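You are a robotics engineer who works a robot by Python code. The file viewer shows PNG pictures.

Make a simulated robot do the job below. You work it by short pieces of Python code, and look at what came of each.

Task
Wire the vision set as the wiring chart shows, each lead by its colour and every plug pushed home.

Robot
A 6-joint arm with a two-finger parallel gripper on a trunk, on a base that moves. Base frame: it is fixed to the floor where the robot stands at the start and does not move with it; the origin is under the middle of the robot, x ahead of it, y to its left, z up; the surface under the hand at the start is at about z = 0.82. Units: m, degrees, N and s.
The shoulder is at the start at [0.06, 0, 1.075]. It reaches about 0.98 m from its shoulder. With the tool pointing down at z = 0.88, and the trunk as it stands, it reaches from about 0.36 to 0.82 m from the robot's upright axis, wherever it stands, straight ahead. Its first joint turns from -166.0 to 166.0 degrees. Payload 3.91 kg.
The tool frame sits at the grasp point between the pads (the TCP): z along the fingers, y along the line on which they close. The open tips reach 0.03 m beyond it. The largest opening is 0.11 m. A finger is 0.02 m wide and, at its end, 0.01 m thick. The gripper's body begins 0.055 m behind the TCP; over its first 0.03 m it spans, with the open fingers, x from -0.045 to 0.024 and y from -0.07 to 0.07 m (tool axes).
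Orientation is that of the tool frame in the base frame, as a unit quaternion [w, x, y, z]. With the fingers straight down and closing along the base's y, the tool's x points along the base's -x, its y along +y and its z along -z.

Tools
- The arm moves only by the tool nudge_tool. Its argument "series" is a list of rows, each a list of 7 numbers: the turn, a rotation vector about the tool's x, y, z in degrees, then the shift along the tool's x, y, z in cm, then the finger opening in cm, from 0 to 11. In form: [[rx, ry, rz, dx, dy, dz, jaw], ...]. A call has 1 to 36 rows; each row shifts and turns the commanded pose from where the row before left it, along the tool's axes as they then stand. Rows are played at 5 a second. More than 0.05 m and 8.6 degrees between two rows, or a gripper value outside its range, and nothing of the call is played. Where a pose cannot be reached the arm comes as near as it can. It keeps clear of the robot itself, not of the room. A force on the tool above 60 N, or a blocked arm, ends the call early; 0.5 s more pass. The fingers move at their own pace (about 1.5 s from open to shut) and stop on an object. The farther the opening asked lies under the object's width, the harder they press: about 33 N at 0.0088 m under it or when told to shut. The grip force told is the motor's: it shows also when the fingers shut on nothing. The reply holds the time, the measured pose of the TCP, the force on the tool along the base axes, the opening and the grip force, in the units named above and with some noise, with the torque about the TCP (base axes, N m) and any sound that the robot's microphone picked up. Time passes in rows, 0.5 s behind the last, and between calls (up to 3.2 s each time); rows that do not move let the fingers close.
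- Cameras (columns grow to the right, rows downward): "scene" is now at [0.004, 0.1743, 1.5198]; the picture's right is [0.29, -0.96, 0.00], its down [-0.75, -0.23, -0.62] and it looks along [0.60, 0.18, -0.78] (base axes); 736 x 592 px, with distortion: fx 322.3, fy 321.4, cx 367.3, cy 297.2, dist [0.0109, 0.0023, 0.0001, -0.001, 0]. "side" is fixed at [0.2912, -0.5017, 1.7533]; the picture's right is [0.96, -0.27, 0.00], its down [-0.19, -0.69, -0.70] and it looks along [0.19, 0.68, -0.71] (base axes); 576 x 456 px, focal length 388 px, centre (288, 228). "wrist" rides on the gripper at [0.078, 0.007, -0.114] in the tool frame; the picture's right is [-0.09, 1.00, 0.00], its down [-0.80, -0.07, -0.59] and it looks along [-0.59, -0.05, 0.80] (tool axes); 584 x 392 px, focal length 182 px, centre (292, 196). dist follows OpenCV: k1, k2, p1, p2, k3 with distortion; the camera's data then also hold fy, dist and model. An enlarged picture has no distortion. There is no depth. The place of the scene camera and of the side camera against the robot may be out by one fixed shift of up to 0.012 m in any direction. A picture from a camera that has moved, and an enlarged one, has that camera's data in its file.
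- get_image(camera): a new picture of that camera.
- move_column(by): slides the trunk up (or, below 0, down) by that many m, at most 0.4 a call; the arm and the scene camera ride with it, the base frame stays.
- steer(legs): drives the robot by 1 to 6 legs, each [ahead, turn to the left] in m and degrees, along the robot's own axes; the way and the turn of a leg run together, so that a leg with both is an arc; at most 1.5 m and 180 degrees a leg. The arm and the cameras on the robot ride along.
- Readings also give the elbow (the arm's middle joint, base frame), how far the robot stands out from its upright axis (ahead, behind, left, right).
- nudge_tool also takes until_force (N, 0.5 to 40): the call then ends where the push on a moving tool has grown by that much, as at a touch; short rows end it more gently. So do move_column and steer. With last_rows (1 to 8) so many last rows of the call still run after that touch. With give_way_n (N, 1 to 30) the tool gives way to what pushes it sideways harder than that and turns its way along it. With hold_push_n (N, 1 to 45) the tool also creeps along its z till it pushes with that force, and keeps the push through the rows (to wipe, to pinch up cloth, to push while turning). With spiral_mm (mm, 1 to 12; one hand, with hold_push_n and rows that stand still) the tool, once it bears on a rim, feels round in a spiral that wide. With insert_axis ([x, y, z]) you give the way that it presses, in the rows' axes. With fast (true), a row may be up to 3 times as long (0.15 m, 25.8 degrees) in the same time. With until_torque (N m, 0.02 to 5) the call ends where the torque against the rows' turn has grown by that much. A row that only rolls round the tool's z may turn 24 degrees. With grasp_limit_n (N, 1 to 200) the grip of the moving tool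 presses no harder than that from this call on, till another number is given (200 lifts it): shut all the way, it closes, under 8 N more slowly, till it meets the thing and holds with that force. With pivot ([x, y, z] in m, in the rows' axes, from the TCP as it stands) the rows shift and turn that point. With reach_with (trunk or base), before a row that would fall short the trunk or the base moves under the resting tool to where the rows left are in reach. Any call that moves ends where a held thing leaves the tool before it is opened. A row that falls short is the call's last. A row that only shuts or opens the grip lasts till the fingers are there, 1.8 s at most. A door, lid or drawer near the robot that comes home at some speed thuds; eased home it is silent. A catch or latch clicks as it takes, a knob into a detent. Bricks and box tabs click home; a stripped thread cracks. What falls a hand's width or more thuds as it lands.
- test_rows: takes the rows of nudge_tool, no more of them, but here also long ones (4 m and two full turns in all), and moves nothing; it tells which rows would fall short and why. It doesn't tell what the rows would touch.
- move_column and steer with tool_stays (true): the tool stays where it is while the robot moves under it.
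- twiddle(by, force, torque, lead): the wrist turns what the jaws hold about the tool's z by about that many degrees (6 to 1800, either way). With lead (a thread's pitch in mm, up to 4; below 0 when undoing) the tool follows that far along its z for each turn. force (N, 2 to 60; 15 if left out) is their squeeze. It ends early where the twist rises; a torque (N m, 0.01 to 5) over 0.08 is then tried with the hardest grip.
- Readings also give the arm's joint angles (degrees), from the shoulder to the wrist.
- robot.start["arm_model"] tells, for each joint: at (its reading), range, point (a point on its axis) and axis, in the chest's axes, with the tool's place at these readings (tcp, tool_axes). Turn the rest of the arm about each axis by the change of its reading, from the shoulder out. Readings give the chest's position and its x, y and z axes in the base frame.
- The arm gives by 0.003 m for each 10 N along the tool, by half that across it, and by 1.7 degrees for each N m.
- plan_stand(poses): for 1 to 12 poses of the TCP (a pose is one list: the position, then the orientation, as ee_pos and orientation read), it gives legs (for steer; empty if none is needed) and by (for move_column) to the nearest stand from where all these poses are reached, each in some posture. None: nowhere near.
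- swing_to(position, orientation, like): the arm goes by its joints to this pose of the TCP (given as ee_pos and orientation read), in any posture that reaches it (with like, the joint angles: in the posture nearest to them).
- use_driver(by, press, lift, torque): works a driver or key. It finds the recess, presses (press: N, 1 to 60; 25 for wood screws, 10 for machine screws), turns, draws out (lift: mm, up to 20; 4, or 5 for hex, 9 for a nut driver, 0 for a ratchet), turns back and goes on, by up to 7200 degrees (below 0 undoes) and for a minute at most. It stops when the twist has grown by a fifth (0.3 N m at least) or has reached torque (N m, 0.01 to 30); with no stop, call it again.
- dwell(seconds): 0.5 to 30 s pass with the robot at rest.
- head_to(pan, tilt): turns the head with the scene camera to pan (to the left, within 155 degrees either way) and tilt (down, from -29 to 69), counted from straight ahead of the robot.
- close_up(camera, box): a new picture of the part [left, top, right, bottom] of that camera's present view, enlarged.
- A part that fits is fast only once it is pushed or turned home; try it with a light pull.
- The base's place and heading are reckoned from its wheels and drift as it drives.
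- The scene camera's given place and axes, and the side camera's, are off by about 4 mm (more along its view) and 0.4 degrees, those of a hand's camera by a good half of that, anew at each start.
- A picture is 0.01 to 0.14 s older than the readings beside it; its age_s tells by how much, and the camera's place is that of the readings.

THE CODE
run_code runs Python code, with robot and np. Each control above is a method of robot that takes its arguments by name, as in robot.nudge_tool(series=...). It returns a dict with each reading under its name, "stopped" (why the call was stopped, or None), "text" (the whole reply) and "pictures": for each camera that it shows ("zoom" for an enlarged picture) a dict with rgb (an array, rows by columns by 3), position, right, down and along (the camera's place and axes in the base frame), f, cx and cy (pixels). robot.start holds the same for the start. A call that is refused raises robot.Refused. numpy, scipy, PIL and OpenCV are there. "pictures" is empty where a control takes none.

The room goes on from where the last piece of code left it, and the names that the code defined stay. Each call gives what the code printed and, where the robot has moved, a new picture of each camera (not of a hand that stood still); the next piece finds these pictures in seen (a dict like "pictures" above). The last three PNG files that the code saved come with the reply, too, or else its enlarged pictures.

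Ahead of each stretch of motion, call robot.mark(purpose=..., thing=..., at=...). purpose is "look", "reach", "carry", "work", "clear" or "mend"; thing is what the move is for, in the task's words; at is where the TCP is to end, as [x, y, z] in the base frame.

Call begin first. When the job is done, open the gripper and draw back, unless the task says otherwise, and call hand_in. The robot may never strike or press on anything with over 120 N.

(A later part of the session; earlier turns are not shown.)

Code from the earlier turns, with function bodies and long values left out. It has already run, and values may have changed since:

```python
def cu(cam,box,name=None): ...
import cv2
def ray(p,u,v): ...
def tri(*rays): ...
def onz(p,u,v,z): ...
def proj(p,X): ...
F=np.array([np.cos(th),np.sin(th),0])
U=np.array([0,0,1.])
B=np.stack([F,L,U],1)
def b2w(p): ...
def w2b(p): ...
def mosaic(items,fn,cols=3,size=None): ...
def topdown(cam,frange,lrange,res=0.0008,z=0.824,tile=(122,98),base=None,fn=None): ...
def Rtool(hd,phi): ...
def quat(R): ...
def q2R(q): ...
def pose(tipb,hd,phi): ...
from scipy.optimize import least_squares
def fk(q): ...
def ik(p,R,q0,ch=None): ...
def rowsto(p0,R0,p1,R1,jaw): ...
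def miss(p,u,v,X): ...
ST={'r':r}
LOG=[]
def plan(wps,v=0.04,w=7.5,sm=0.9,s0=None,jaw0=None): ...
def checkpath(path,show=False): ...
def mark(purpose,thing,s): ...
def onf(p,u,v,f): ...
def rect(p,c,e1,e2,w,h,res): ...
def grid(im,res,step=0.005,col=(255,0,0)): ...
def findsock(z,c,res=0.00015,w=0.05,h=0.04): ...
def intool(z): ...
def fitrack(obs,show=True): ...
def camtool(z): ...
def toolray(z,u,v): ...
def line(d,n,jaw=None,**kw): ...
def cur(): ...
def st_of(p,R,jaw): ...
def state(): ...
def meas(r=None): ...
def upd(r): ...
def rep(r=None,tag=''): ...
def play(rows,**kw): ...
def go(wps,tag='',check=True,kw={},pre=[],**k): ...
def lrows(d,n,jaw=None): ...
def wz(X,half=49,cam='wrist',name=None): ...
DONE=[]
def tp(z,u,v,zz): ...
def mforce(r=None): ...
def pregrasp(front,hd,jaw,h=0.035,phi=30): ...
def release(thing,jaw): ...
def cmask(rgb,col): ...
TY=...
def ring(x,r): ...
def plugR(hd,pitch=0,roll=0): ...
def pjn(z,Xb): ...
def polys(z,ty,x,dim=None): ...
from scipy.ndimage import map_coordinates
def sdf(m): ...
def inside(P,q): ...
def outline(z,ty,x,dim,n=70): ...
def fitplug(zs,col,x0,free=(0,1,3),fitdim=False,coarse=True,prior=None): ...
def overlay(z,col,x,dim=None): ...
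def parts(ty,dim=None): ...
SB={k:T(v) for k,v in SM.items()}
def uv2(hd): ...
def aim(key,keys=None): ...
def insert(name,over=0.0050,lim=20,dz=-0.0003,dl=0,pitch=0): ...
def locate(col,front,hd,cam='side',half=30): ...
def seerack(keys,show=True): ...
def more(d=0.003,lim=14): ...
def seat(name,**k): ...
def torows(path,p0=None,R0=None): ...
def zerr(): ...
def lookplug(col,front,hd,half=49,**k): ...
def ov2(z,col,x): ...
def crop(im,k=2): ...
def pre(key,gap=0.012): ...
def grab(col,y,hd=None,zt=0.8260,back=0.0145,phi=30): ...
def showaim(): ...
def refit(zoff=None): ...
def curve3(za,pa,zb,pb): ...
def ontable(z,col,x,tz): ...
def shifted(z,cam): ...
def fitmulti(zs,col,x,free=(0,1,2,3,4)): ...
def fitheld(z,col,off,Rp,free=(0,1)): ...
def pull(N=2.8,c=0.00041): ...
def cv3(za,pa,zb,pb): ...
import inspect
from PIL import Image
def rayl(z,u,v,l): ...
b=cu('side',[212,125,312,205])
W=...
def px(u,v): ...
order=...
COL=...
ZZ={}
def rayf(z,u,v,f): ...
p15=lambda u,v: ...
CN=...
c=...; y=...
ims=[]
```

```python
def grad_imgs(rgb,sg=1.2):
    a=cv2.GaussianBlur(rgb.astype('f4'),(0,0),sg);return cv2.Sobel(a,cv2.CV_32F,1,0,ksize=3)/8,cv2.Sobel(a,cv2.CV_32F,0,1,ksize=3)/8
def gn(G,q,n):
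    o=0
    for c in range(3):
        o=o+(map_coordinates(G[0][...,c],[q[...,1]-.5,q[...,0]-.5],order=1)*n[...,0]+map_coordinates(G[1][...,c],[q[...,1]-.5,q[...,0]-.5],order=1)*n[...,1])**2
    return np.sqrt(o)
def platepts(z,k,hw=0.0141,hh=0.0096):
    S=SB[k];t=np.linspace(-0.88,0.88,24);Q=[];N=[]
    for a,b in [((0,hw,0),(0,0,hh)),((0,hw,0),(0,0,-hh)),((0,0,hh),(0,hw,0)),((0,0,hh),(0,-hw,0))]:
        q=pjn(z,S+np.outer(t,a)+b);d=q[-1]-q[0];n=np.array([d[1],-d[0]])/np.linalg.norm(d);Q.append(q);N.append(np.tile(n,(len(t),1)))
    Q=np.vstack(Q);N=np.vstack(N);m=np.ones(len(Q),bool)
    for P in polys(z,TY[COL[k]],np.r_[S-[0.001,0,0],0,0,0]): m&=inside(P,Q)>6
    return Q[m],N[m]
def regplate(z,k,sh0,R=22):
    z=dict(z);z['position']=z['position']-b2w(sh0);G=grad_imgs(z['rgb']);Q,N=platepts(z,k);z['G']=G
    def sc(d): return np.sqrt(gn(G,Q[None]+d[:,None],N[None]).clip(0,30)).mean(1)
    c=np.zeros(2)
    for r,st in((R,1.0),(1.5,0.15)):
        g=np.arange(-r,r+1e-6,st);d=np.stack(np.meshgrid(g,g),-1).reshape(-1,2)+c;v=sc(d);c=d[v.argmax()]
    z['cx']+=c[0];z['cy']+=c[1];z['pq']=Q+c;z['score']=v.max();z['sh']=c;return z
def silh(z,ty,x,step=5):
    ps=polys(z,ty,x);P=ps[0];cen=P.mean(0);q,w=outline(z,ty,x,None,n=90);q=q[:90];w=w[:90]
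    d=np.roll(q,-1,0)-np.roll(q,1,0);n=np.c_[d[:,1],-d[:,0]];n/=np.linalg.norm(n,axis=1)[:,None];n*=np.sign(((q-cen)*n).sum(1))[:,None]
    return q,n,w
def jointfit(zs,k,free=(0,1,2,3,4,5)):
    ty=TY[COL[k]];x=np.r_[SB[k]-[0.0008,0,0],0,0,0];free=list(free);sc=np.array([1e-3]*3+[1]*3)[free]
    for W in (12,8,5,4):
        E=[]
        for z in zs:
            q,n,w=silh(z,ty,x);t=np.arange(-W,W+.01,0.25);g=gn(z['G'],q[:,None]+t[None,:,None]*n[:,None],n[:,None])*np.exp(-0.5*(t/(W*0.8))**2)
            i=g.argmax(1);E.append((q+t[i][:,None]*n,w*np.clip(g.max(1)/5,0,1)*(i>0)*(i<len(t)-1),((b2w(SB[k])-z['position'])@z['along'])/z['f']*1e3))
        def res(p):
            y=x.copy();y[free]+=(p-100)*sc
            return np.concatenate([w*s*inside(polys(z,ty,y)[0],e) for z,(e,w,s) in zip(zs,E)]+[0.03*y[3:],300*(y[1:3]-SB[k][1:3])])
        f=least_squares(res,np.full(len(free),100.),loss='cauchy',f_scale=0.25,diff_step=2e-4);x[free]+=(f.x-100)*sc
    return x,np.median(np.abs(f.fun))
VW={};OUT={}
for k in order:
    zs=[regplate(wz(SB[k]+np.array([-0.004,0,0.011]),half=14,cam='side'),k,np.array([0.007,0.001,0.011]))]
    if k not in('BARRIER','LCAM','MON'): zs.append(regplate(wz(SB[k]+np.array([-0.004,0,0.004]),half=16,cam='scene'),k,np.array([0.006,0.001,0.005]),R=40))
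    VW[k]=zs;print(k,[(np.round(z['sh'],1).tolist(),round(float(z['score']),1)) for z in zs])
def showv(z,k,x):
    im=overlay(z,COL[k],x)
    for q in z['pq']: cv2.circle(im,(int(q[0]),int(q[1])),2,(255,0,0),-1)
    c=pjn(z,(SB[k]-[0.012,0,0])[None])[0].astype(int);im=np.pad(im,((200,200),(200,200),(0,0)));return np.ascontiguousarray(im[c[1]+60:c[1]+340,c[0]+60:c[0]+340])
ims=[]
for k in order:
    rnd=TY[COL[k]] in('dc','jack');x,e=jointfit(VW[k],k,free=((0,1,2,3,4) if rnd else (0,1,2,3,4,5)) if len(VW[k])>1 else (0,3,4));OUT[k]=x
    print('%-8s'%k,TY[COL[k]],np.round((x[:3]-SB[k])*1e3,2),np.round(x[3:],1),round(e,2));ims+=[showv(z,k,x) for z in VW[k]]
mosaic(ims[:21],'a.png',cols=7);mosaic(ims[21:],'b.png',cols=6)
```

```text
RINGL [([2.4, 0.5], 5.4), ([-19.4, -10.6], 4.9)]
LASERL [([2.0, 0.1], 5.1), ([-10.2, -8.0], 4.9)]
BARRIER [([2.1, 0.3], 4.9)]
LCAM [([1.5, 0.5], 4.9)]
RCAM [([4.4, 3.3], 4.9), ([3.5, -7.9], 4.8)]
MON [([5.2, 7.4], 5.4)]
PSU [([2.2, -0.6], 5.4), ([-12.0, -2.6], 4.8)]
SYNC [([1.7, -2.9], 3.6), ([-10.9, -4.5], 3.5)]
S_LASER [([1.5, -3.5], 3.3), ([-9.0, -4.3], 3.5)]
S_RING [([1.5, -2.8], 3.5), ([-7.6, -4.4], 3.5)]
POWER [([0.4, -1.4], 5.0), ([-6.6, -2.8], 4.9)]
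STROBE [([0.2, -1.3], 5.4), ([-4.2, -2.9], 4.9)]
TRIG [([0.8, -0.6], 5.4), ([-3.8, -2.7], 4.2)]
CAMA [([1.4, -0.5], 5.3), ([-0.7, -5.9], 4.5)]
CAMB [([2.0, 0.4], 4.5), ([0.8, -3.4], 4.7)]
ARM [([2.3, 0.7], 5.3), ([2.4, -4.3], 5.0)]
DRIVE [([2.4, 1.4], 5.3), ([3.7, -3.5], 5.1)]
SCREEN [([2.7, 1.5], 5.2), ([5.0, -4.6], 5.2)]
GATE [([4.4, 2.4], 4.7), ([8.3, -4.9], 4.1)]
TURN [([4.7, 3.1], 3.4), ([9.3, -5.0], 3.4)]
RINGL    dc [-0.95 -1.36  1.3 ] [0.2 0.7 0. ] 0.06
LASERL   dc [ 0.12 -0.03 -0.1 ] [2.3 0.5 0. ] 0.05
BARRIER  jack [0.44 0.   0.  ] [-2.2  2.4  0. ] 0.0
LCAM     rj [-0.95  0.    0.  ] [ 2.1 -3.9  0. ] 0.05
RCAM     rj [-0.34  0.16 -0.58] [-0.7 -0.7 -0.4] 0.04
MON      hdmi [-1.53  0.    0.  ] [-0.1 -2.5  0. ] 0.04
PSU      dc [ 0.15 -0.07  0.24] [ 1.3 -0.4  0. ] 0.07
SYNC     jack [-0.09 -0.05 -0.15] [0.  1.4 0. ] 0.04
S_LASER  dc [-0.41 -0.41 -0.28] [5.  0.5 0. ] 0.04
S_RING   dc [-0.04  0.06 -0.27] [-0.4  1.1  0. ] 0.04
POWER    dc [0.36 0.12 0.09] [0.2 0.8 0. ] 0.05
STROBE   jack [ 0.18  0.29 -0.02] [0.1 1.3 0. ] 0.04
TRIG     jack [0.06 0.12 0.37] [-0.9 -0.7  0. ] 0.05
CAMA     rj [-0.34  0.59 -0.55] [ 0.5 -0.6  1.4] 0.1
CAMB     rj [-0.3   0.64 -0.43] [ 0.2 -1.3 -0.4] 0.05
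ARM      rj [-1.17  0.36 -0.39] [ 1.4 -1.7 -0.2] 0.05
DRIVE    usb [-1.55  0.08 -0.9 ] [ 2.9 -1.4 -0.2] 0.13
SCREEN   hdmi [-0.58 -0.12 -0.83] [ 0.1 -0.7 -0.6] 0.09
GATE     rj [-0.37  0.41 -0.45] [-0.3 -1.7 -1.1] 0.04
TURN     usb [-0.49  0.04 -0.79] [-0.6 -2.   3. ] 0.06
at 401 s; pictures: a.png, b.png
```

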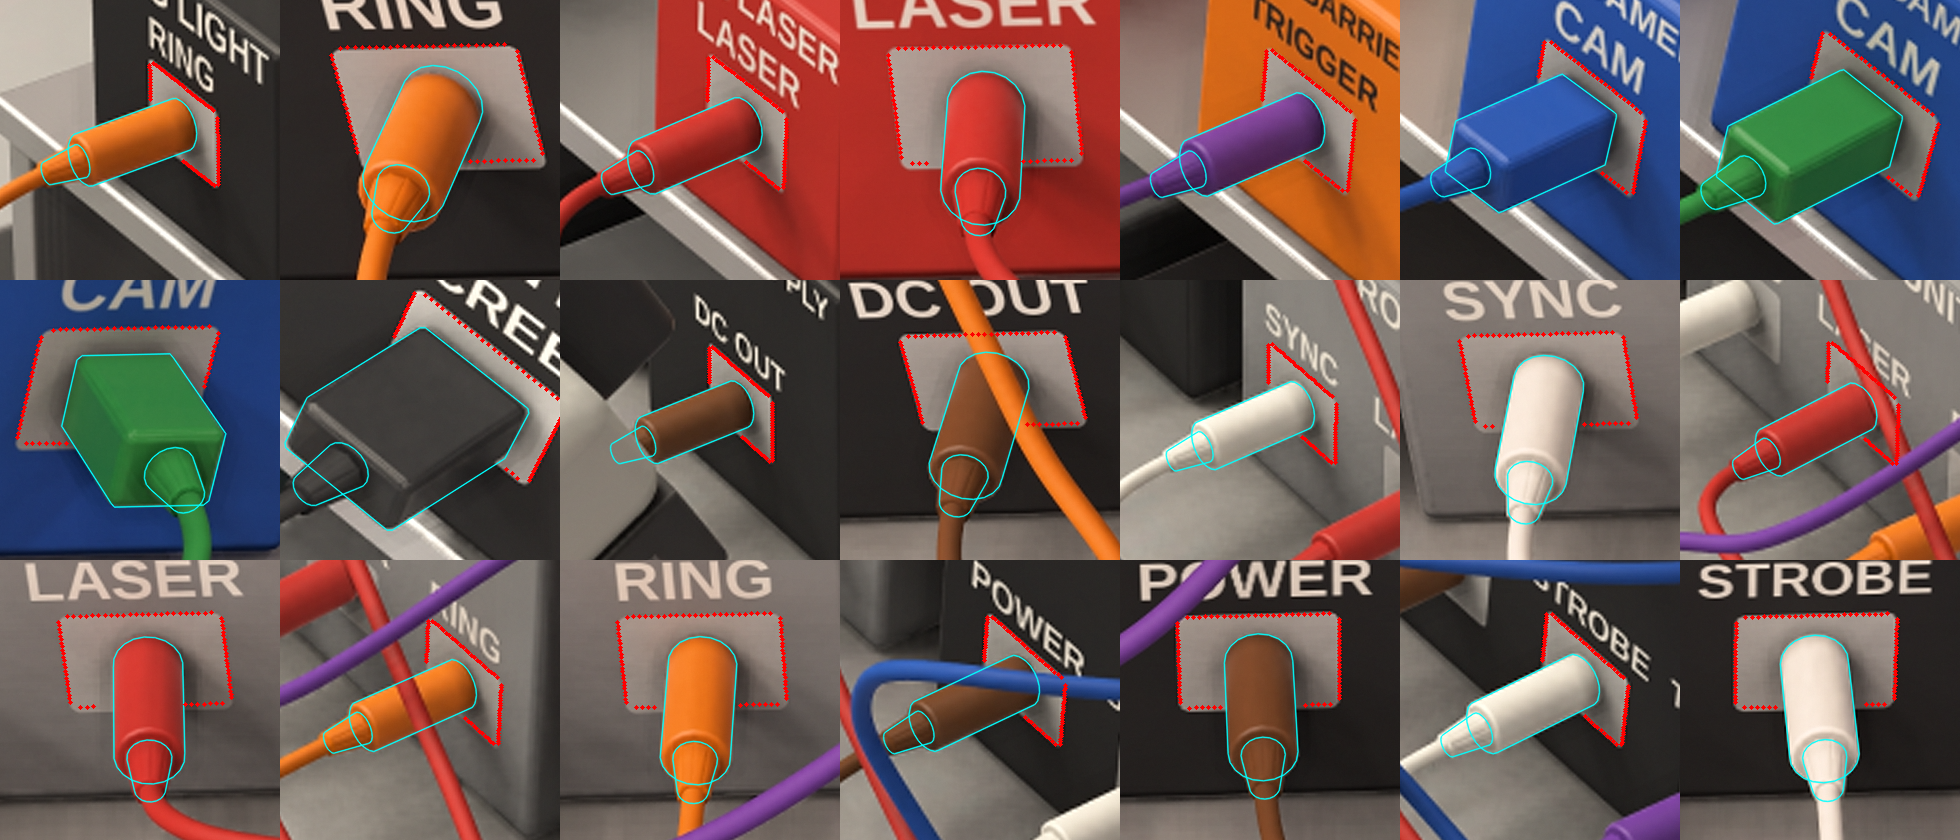

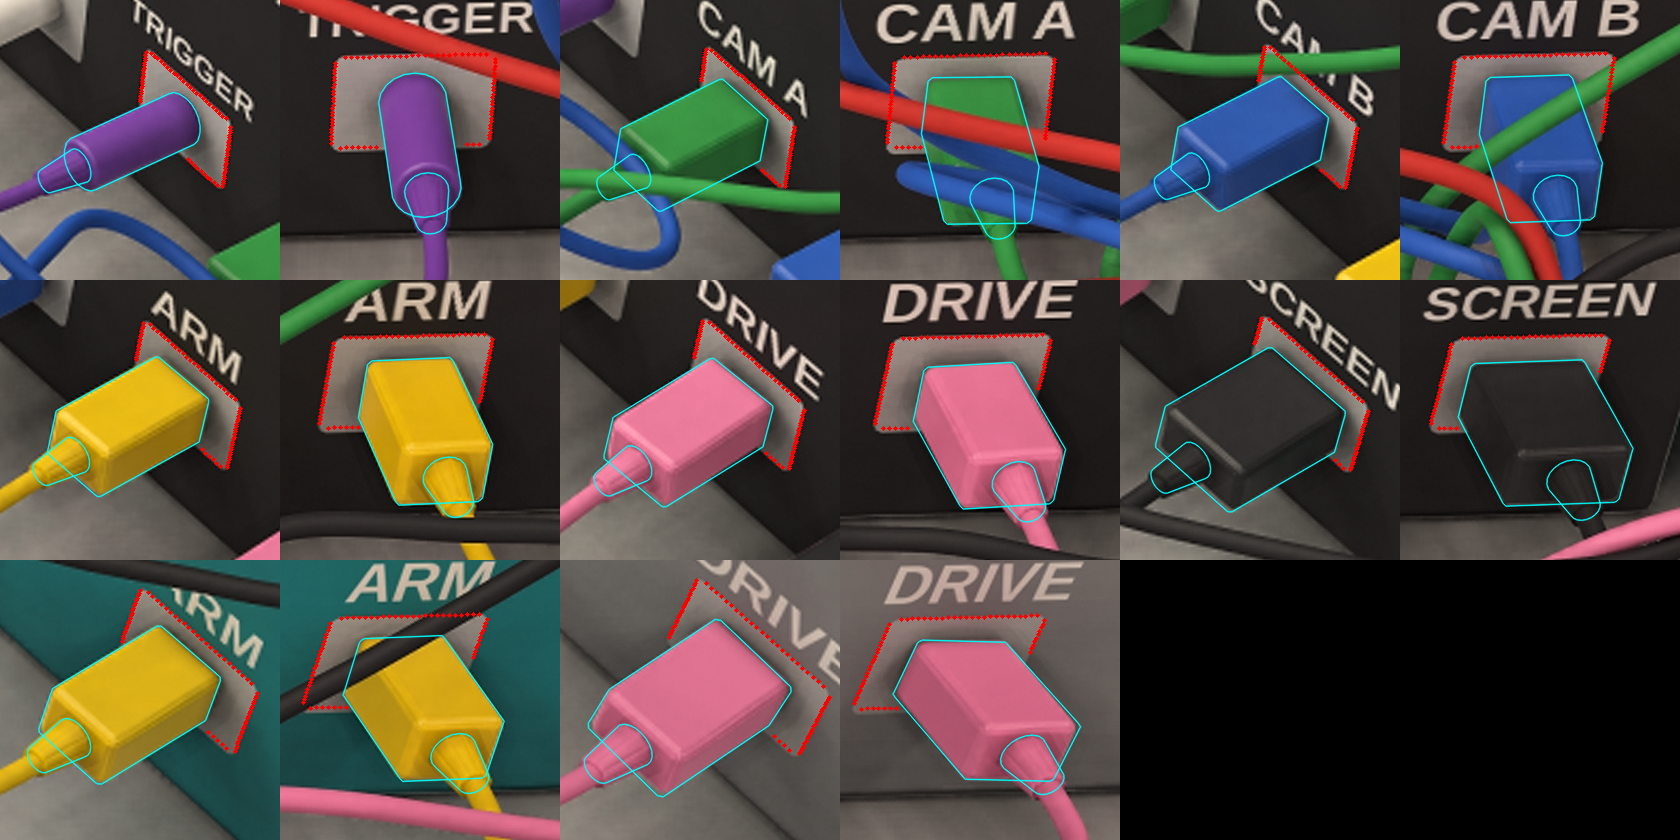

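```python
idx=[i for i,r in enumerate(LOG) if 'heard' in r['text']]
for n,i in zip(DONE,idx):
    o=[]
    for r in LOG[i-1:i+4]:
        m=st_of(np.array(r['ee_pos']),q2R(r['orientation']),0)
        if abs(m[1]-SB[n][1])<0.01 and m[0]>0.765 and r['opening']<0.0225: o.append('%.1fs f%.1f F%s%s'%(r['time_s'],m[0]*1e3,np.round(mforce(r),1).tolist(),' STOP' if r['stopped'] else ''))
    print('%-8s'%n,' | '.join(o))
for k in ['RINGL','BARRIER','LCAM','RCAM','MON','SCREEN','DRIVE','TURN','ARM','GATE','CAMA','CAMB','LASERL']:
    x,e=jointfit(VW[k][:1],k,free=(0,3));print('side only %-8s'%k,np.round((x[:3]-SB[k])*1e3,2),np.round(x[3:],1),round(e,2))
```

```text
SCREEN   31.3s f780.7 F[-13.8, 1.6, -3.6] | 32.4s f780.7 F[-0.8, -0.1, -3.2] | 33.3s f781.2 F[3.2, 2.3, -4.4]
DRIVE    44.7s f780.4 F[-9.8, -1.3, 0.3] | 46.0s f780.7 F[4.0, -2.8, -0.9]
CAMB     60.4s f781.2 F[-9.4, -1.9, -0.7] | 61.3s f783.8 F[-13.8, -1.4, -2.3] | 62.6s f783.3 F[4.3, -2.5, -3.4]
TURN     76.3s f784.8 F[-13.3, 2.7, 1.4] | 77.4s f784.7 F[-1.1, -2.3, 0.7] | 78.1s f784.8 F[3.5, -3.2, 0.2]
MON      90.9s f787.9 F[-11.9, 0.4, -4.5] | 92.0s f787.9 F[-2.1, 0.1, -4.3] | 92.7s f787.7 F[2.7, -0.7, -4.9]
CAMA     109.6s f785.4 F[-13.8, -3.9, 3.1] | 110.7s f785.3 F[1.8, -5.1, 1.6]
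STROBE   125.4s f783.1 F[-11.5, 2.7, 0.3] | 126.5s f783.1 F[3.9, 1.8, -2.2]
SYNC     140.5s f782.3 F[-13.1, 0.9, -0.7] | 141.6s f783.2 F[3.8, 0.2, -1.8]
ARM      161.3s f779.6 F[-9.5, -2.0, 0.0] | 162.4s f778.9 F[1.9, -0.1, -0.1]
S_RING   179.7s f780.6 F[-11.6, 0.6, 0.7] | 180.8s f780.6 F[3.9, 0.2, -1.9]
GATE     201.7s f786.2 F[-12.9, -2.1, -2.0] | 202.8s f786.7 F[3.4, -3.2, -3.1]
RCAM     219.8s f784.4 F[-13.3, -2.1, -2.1] | 221.0s f784.1 F[1.2, -0.2, -1.3] | 221.7s f784.1 F[4.6, -0.2, -1.2]
S_LASER  241.9s f781.0 F[-18.6, -4.4, 1.5] | 243.0s f781.2 F[3.5, -5.3, -0.1]
TRIG     257.8s f781.7 F[-15.6, -2.2, -3.2] | 258.9s f781.7 F[2.0, -2.4, -5.1]
POWER    279.4s f781.2 F[-17.4, 0.4, -1.2] | 280.5s f781.4 F[2.0, -2.3, 0.4]
LCAM     302.5s f784.7 F[-12.9, 0.2, -2.5] | 303.6s f784.7 F[0.6, -0.4, -4.0] | 304.3s f784.7 F[4.3, -0.8, -4.0]
LASERL   324.3s f783.6 F[-19.4, -0.9, -2.4] | 325.4s f784.3 F[6.6, -0.2, -0.9]
PSU      350.7s f781.9 F[-4.1, -3.5, 0.0] STOP | 351.7s f781.8 F[1.5, -0.5, -1.6] | 352.5s f781.8 F[4.9, -0.6, -3.6]
RINGL    378.4s f785.6 F[-15.5, -2.7, 0.3] | 379.4s f785.6 F[1.9, 2.4, 1.8]
BARRIER  395.1s f786.9 F[-15.3, -2.8, 0.0] | 396.2s f786.8 F[1.5, -4.0, 0.2] | 396.9s f786.8 F[4.7, -3.1, 1.2]
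side only RINGL    [0.17 0.   0.  ] [-0.8  0.   0. ] 0.06
side only BARRIER  [0.1 0.  0. ] [0.4 0.  0. ] 0.01
side only LCAM     [-0.38  0.    0.  ] [-1.2  0.   0. ] 0.09
side only RCAM     [-0.63  0.    0.  ] [-0.2  0.   0. ] 0.04
side only MON      [-1.14  0.    0.  ] [-1.  0.  0.] 0.07
side only SCREEN   [-0.89  0.    0.  ] [1.9 0.  0. ] 0.11
side only DRIVE    [-2.1  0.   0. ] [4.3 0.  0. ] 0.15
side only TURN     [-0.97  0.    0.  ] [-0.2  0.   0. ] 0.09
side only ARM      [-1.14  0.    0.  ] [0.1 0.  0. ] 0.09
side only GATE     [-0.62  0.    0.  ] [-1.6  0.   0. ] 0.09
side only CAMA     [-0.54  0.    0.  ] [-0.9  0.   0. ] 0.06
side only CAMB     [-0.44  0.    0.  ] [-1.7  0.   0. ] 0.1
side only LASERL   [0.13 0.   0.  ] [3.1 0.  0. ] 0.05
at 401 s; pictures: none, as the robot has not moved
```

```python
zs_=dict(cu('side',[295,160,445,280]));zc_=dict(cu('scene',[385,195,545,315]));zw_=wz([0.72,-0.02,0.89],half=75)
def shifted(z,sh): z=dict(z);z['position']=z['position']-b2w(sh);return z
zs_=shifted(zs_,np.array([0.007,0.001,0.011]));zc_=shifted(zc_,np.array([0.006,0.001,0.005]))
for z,n,f in[(zs_,'a',2.5),(zc_,'b',2),(zw_,'c',2.5)]:
    Image.fromarray(cv2.resize(z['rgb'],None,fx=f,fy=f,interpolation=cv2.INTER_CUBIC)).save(n+'.png');print(z['rgb'].shape)
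```

```text
(456, 576, 3)
(589, 736, 3)
(392, 584, 3)
at 401 s; pictures: a.png, b.png, c.png
```

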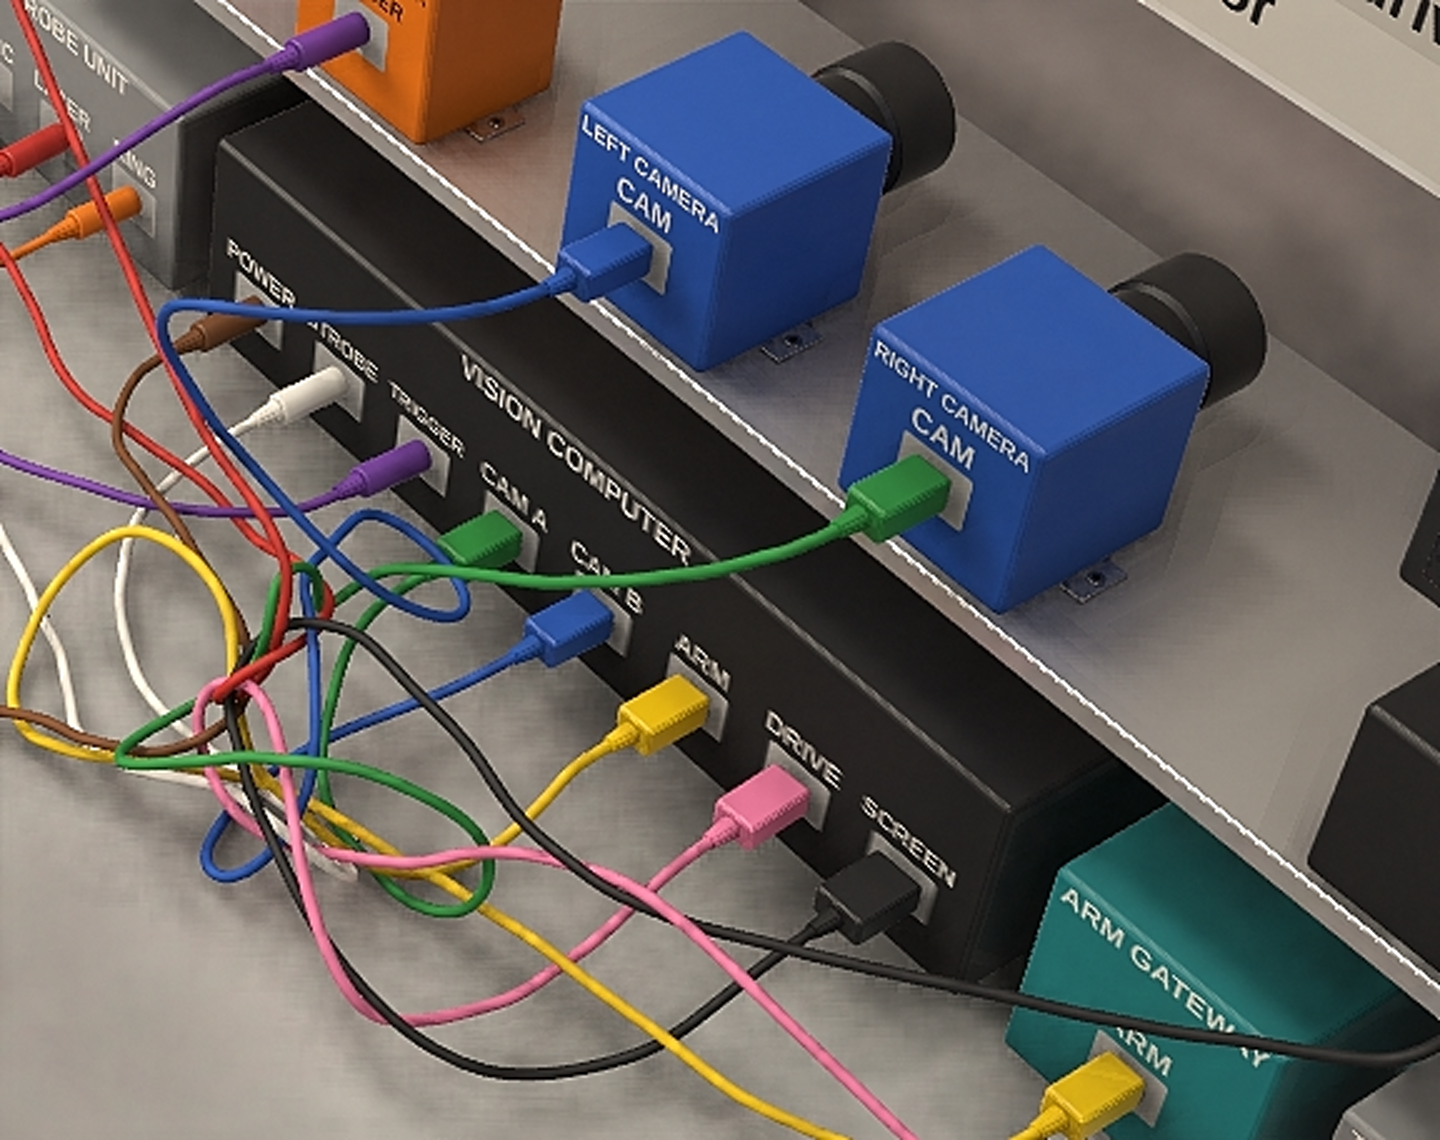

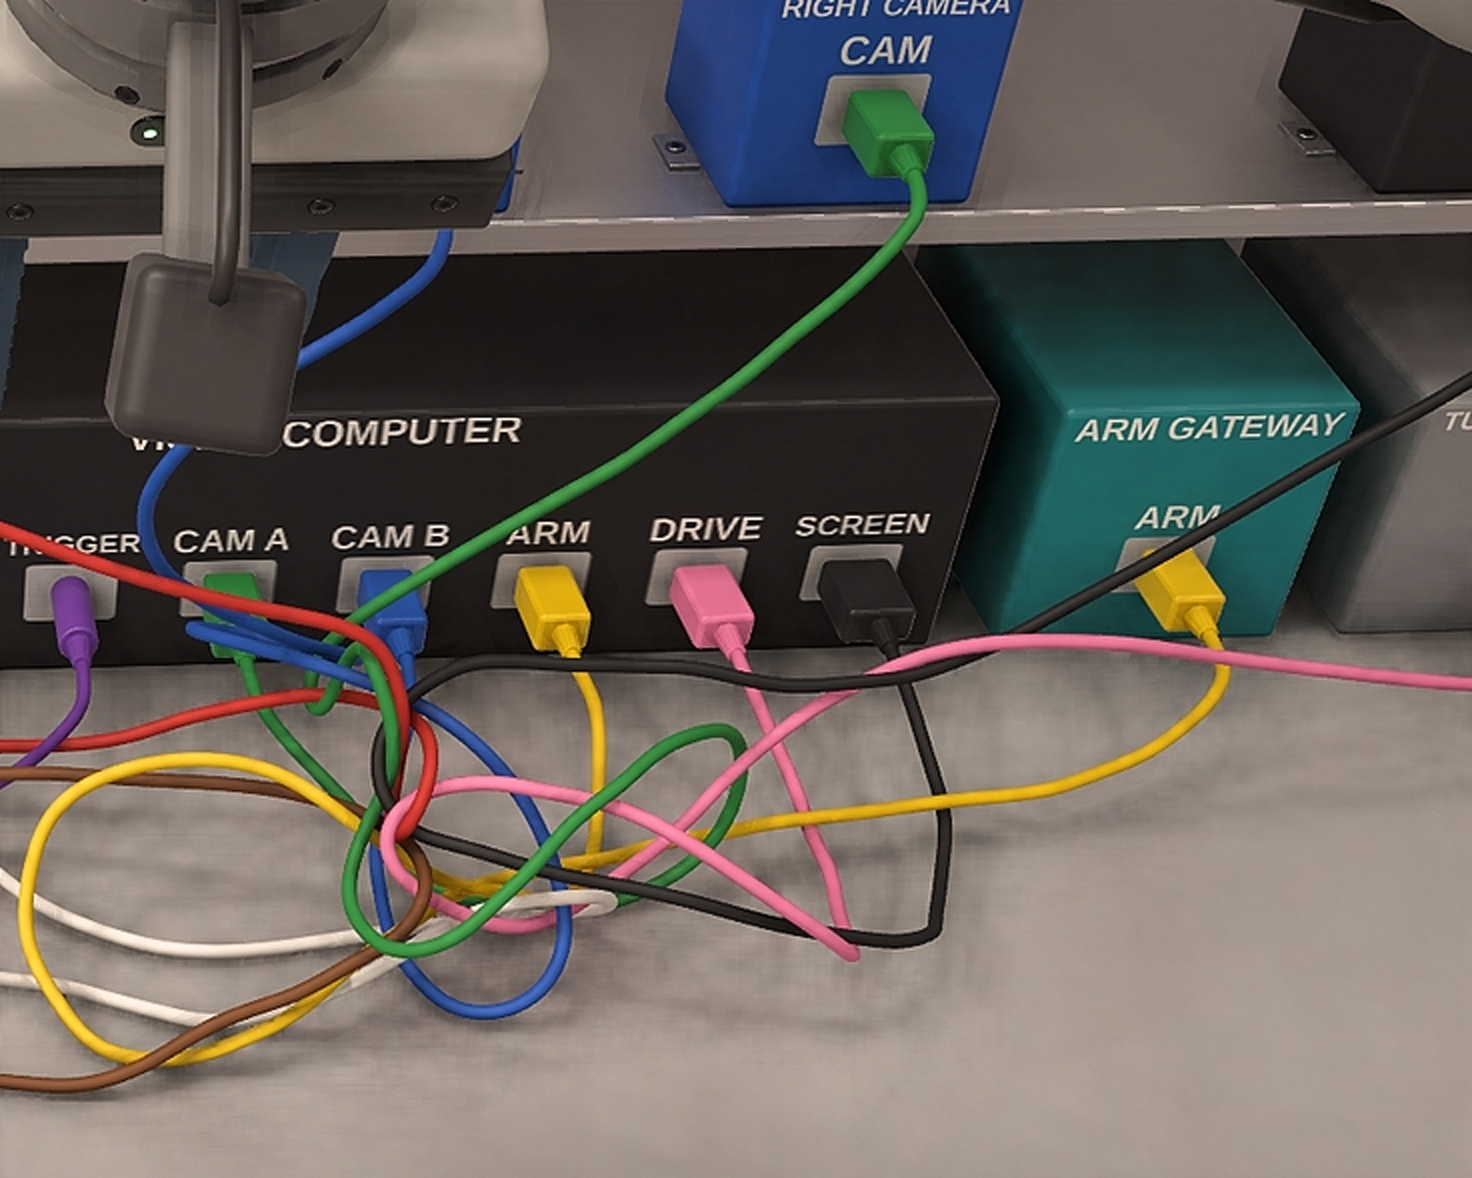

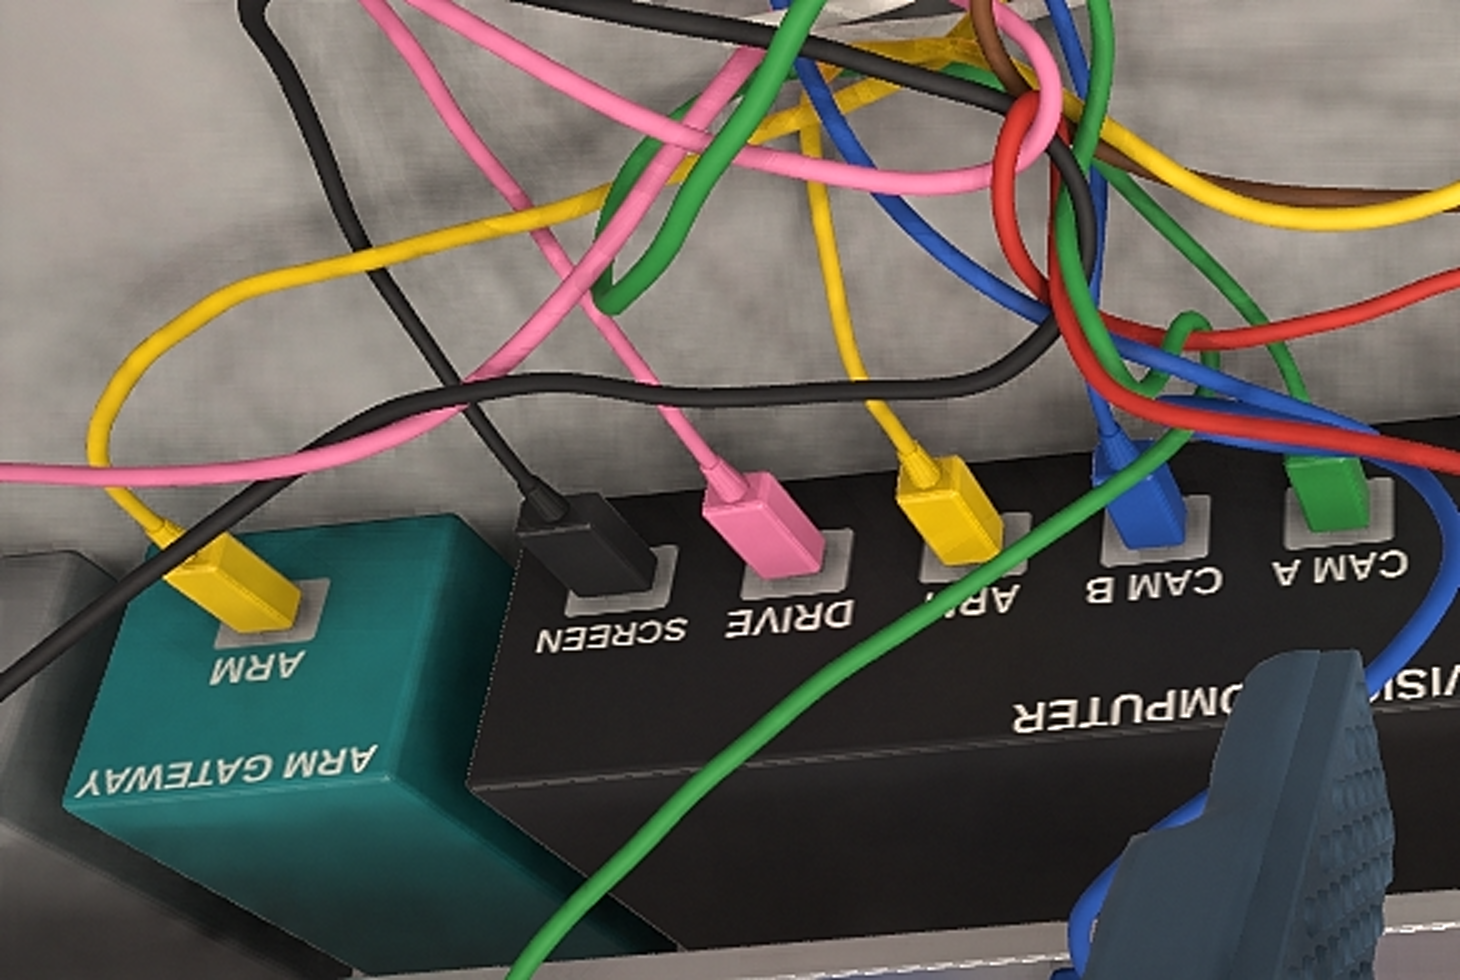

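```python
def rayb(z,u,v):
    d=w2b(z['along']+z['right']*(u-z['cx'])/z['f']+z['down']*(v-z['cy'])/z['f']);return w2b(z['position']),d/np.linalg.norm(d)
def dense(P,n=400):
    P=np.array(P,float);t=np.r_[0,np.cumsum(np.linalg.norm(np.diff(P,axis=0),axis=1))];s=np.linspace(0,t[-1],n);return np.stack([np.interp(s,t,P[:,i]) for i in range(P.shape[1])],1)
def tri_curve(za,A,fa,zb,Bp,fb):
    Bd=dense(Bp);out=[]
    for a in A:
        o,d=rayb(za,a[0]/fa,a[1]/fa);best=None
        for b in Bd:
            o2,d2=rayb(zb,b[0]/fb,b[1]/fb);t=np.linalg.lstsq(np.c_[d,-d2],o2-o,rcond=None)[0];p,q=o+d*t[0],o2+d2*t[1];e=np.linalg.norm(p-q)
            if 0.55<p[0]<0.8 and 0.815<p[2]<1.02 and(best is None or e<best[0]): best=(e,(p+q)/2)
        if best: out.append(np.r_[best[1],best[0]])
    return np.array(out)
L={}
L['green']=tri_curve(zs_,[(835,528),(790,548),(700,572),(600,582),(500,577),(420,569),(370,578),(338,600)],2.5,zc_,[(915,175),(920,205),(890,255),(820,318),(730,390),(640,453),(540,510),(440,565),(370,610),(322,650),(312,690)],2)
L['black']=tri_curve(zs_,[(1400,1057),(1200,1036),(1000,995),(800,950),(680,920),(600,885),(530,830),(460,735),(400,672),(340,630),(290,625)],2.5,zc_,[(1472,378),(1300,472),(1150,562),(1020,632),(930,672),(830,686),(740,678),(650,664),(500,661),(440,675),(400,715),(378,760)],2)
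L['pink']=tri_curve(zs_,[(900,1130),(800,1030),(720,955),(640,893),(570,864),(500,853),(420,863),(340,858)],2.5,zc_,[(1472,685),(1250,660),(1100,642),(1000,640),(900,665),(820,705),(740,770),(680,830),(610,885),(540,925)],2)
L['gloop']=tri_curve(zs_,[(125,760),(250,760),(350,765),(430,797),(480,840),(488,880),(455,912),(400,897)],2.5,zc_,[(350,900),(370,940),(420,950),(480,915),(560,840),(640,768),(710,730),(740,750),(735,815),(690,872),(620,902)],2)
L['pink2']=tri_curve(zc_,[(850,955),(760,890),(670,830),(570,795),(480,783),(420,795),(392,830)],2,zs_,[(385,1020),(340,975),(305,900),(290,810),(278,730),(250,685),(215,690),(200,725)],2.5)
L['blue']=tri_curve(zs_,[(545,288),(480,308),(400,318),(300,314),(190,305),(165,330),(200,410),(280,510),(360,580),(440,615)],2.5,zc_,[(445,230),(430,275),(370,322),(300,360),(185,450),(148,505),(160,560),(220,610),(330,650)],2)
for k,v in L.items(): print(k);print(np.round(v,3))
```

```text
green
[[ 0.759 -0.071  1.002  0.   ]
 [ 0.746 -0.067  0.998  0.   ]
 [ 0.734 -0.046  0.978  0.   ]
 [ 0.727 -0.014  0.951  0.   ]
 [ 0.725  0.026  0.923  0.   ]
 [ 0.723  0.06   0.899  0.   ]
 [ 0.721  0.08   0.88   0.   ]
 [ 0.711  0.083  0.874  0.002]]
black
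[[ 0.75  -0.238  0.945  0.003]
 [ 0.729 -0.188  0.928  0.   ]
 [ 0.707 -0.134  0.909  0.   ]
 [ 0.707 -0.089  0.879  0.   ]
 [ 0.666 -0.09   0.922  0.   ]
 [ 0.616 -0.105  0.992  0.   ]
 [ 0.687 -0.004  0.898  0.   ]
 [ 0.717  0.057  0.857  0.   ]
 [ 0.682  0.05   0.903  0.   ]
 [ 0.675  0.067  0.895  0.   ]]
pink
[[ 0.704 -0.186  0.881  0.   ]
 [ 0.699 -0.147  0.891  0.   ]
 [ 0.694 -0.116  0.897  0.   ]
 [ 0.691 -0.084  0.897  0.   ]
 [ 0.688 -0.057  0.886  0.   ]
 [ 0.678 -0.038  0.88   0.   ]
 [ 0.602 -0.08   0.964  0.   ]
 [ 0.656  0.011  0.846  0.   ]]
gloop
[[ 0.613  0.071  0.864  0.   ]
 [ 0.669  0.073  0.829  0.   ]
 [ 0.643 -0.003  0.91   0.   ]
 [ 0.67  -0.012  0.887  0.   ]
 [ 0.705 -0.002  0.836  0.   ]
 [ 0.681 -0.031  0.859  0.   ]
 [ 0.676 -0.024  0.839  0.   ]
 [ 0.66  -0.015  0.848  0.   ]]
pink2
[[ 0.625 -0.049  0.847  0.   ]
 [ 0.618 -0.016  0.877  0.   ]
 [ 0.629  0.006  0.889  0.   ]
 [ 0.618  0.038  0.91   0.   ]
 [ 0.65   0.051  0.889  0.   ]
 [ 0.658  0.064  0.879  0.   ]
 [ 0.65   0.072  0.874  0.   ]]
blue
[[0.757 0.057 0.998 0.012]
 [0.734 0.06  1.004 0.002]
 [0.709 0.068 1.008 0.   ]
 [0.683 0.085 1.01  0.   ]
 [0.664 0.115 1.001 0.   ]
 [0.672 0.136 0.973 0.   ]
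 [0.685 0.132 0.935 0.   ]
 [0.697 0.102 0.907 0.   ]
 [0.715 0.079 0.885 0.002]
 [0.746 0.07  0.861 0.005]]
at 401 s; pictures: none, as the robot has not moved
```

```python
PH=35;ax=np.array([-np.sin(np.radians(PH)),0,np.cos(np.radians(PH))])
P0=np.array([0.754,SB['ARM'][1]+0.0003,0.8445])
wp=lambda P,s_,jaw,v,hd=0:[*(P+ax*s_),hd,PH,jaw,v]
mark('mend','yellow plug in ARM, not quite at its stop',wp(P0,0,0.95,0))
W=[[0.60,0.04,1.06,0,PH,2.0,0.04],wp(P0,0.20,0.95,0.035),wp(P0,0.10,0.95,0.028),wp(P0,0.038,0.95,0.016)]
r=go(W,'to ARM')
s=state();z=wz([0.775,P0[1],0.851],half=40)
y,d,e=fitplug([z],'yellow',np.r_[SB['ARM']-[0.001,0,zerr()],0,0,0],free=(0,1),coarse=False);print(np.round((y[:3]-SB['ARM'])*1e3,1),e,zerr())
mosaic([z['rgb'],overlay(z,'yellow',y)],'a.png',cols=2)
b=cu('side',[295,160,445,280]);Image.fromarray(cv2.resize(b['rgb'],None,fx=2,fy=2,interpolation=cv2.INTER_CUBIC)).save('b.png')
```

```text
Traceback (most recent call last):
  File "code131", line 4, in <module>
    mark('mend','yellow plug in ARM, not quite at its stop',wp(P0,0,0.95,0))
    ~~~~^^^^^^^^^^^^^^^^^^^^^^^^^^^^^^^^^^^^^^^^^^^^^^^^^^^^^^^^^^^^^^^^^^^^
  File "code16", line 56, in mark
    robot.mark(purpose=purpose,thing=thing,at=[round(float(x),4) for x in pose(s[:3],s[3],s[4])[0]])
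                                                                          ~~~~^^^^^^^^^^^^^^^^^
  File "code11", line 15, in pose
    R=Rtool(hd,phi);return b2w(tipb)-0.03*R[:,2],R
  File "code11", line 8, in Rtool
    h=np.radians(hd);p=np.radians(phi);a=F*np.cos(h)+L*np.sin(h)
                                                     ~^~~~~~~~~~
TypeError: unsupported operand type(s) for *: 'dict' and 'float'
at 401 s; pictures: none, as the robot has not moved
```

```python
LEADS=L;L=B[:,1].copy();print(F,L,U,B[:,0],B[:,2])
s=state();print(s,pose(s[:3],s[3],s[4])[0],cur()[0],ST['r']['ee_pos'],np.abs(pose(s[:3],s[3],s[4])[1]-cur()[1]).max())
import dis
names=set()
def walk(c):
    for i in dis.get_instructions(c):
        if i.opname=='LOAD_GLOBAL': names.add(i.argval)
    for k in c.co_consts:
        if hasattr(k,'co_code'): walk(k)
done=set();todo=['go','play','lrows','mark','wz','fitplug','rep','zerr','state','meas','mforce','overlay']
while todo:
    n=todo.pop();done.add(n);f=globals().get(n)
    if inspect.isfunction(f) and f.__code__.co_filename.startswith('code'):
        walk(f.__code__);todo+=[m for m in names if m not in done and m not in todo]
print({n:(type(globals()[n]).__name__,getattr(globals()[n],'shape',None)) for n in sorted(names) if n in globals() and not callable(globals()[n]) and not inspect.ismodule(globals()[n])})
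W_=[[0.60,0.04,1.06,0,PH,2.0,0.04],wp(P0,0.20,0.95,0.035),wp(P0,0.10,0.95,0.028),wp(P0,0.038,0.95,0.016)]
checkpath(plan(W_),show=True)
```

```text
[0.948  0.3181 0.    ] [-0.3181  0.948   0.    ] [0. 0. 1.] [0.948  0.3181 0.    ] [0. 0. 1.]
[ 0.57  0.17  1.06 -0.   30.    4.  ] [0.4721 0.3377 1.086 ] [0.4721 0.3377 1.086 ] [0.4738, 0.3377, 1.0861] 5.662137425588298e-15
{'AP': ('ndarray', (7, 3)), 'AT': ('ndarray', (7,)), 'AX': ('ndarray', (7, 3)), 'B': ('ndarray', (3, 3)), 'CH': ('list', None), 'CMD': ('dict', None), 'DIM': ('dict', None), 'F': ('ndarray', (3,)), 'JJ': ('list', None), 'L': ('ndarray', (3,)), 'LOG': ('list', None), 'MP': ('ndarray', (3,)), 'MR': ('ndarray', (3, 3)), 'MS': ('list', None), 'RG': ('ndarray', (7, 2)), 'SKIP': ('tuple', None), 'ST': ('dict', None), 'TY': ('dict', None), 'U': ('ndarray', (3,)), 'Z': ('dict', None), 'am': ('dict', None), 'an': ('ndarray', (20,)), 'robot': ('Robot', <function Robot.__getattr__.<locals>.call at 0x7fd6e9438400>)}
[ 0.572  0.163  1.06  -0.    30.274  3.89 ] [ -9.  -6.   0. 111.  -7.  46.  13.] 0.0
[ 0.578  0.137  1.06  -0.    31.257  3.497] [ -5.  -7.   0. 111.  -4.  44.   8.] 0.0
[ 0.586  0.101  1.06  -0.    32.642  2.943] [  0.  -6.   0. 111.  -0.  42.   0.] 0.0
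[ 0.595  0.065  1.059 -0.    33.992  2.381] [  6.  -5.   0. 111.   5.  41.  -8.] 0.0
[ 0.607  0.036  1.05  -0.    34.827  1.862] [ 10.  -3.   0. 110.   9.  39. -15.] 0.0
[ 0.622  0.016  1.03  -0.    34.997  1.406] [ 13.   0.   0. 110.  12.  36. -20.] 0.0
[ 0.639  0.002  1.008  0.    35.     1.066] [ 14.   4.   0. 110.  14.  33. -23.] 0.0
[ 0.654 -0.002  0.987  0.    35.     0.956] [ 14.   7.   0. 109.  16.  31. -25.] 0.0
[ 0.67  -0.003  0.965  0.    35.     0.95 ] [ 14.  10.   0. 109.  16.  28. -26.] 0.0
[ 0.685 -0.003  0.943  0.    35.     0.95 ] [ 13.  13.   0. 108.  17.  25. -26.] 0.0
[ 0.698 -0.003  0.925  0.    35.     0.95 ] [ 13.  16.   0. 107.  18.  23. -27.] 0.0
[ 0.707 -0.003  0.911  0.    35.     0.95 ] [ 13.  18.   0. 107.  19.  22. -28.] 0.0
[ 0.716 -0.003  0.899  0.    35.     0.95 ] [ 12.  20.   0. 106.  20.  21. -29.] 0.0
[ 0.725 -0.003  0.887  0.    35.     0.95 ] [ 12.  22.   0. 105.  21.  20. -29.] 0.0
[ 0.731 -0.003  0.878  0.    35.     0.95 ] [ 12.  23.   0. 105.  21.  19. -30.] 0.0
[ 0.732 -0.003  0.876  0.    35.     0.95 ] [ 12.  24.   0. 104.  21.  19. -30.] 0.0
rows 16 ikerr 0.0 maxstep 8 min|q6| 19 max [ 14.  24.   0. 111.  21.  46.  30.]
at 401 s; pictures: none, as the robot has not moved
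```

```python
mark('mend','yellow plug in ARM, not quite at its stop',wp(P0,0,0.95,0))
r=go(W_,'to ARM')
s=state();z=wz([0.775,P0[1],0.851],half=40)
y,d,e=fitplug([z],'yellow',np.r_[SB['ARM']-[0.001,0,zerr()],0,0,0],free=(0,1),coarse=False);print(np.round((y[:3]-SB['ARM'])*1e3,1),e,zerr())
mosaic([z['rgb'],overlay(z,'yellow',y)],'a.png',cols=2)
b=cu('side',[295,160,445,280]);Image.fromarray(cv2.resize(b['rgb'],None,fx=2,fy=2,interpolation=cv2.INTER_CUBIC)).save('b.png')
```

```text
rows 16 ikerr 0.0 maxstep 8 min|q6| 19 max [ 14.  24.   0. 111.  21.  46.  30.]
to ARM cmd [ 0.7322 -0.0026  0.8756] hd -0.0 phi 35.0 | raw [-0.5 -0.   1.7] [ 0.1 -0.1] cam [0.4 1.5 2.1] jaw 0.99 F [ 0.9 -0.2 -0.1] T [ 0.02 -0.04  0.  ] grip 0.1 | 
[ 0.4 -1.1 -1.8] 2.377054738998413 0.0018400792937509401
at 404 s; pictures: scene, wrist, side, a.png, b.png
```

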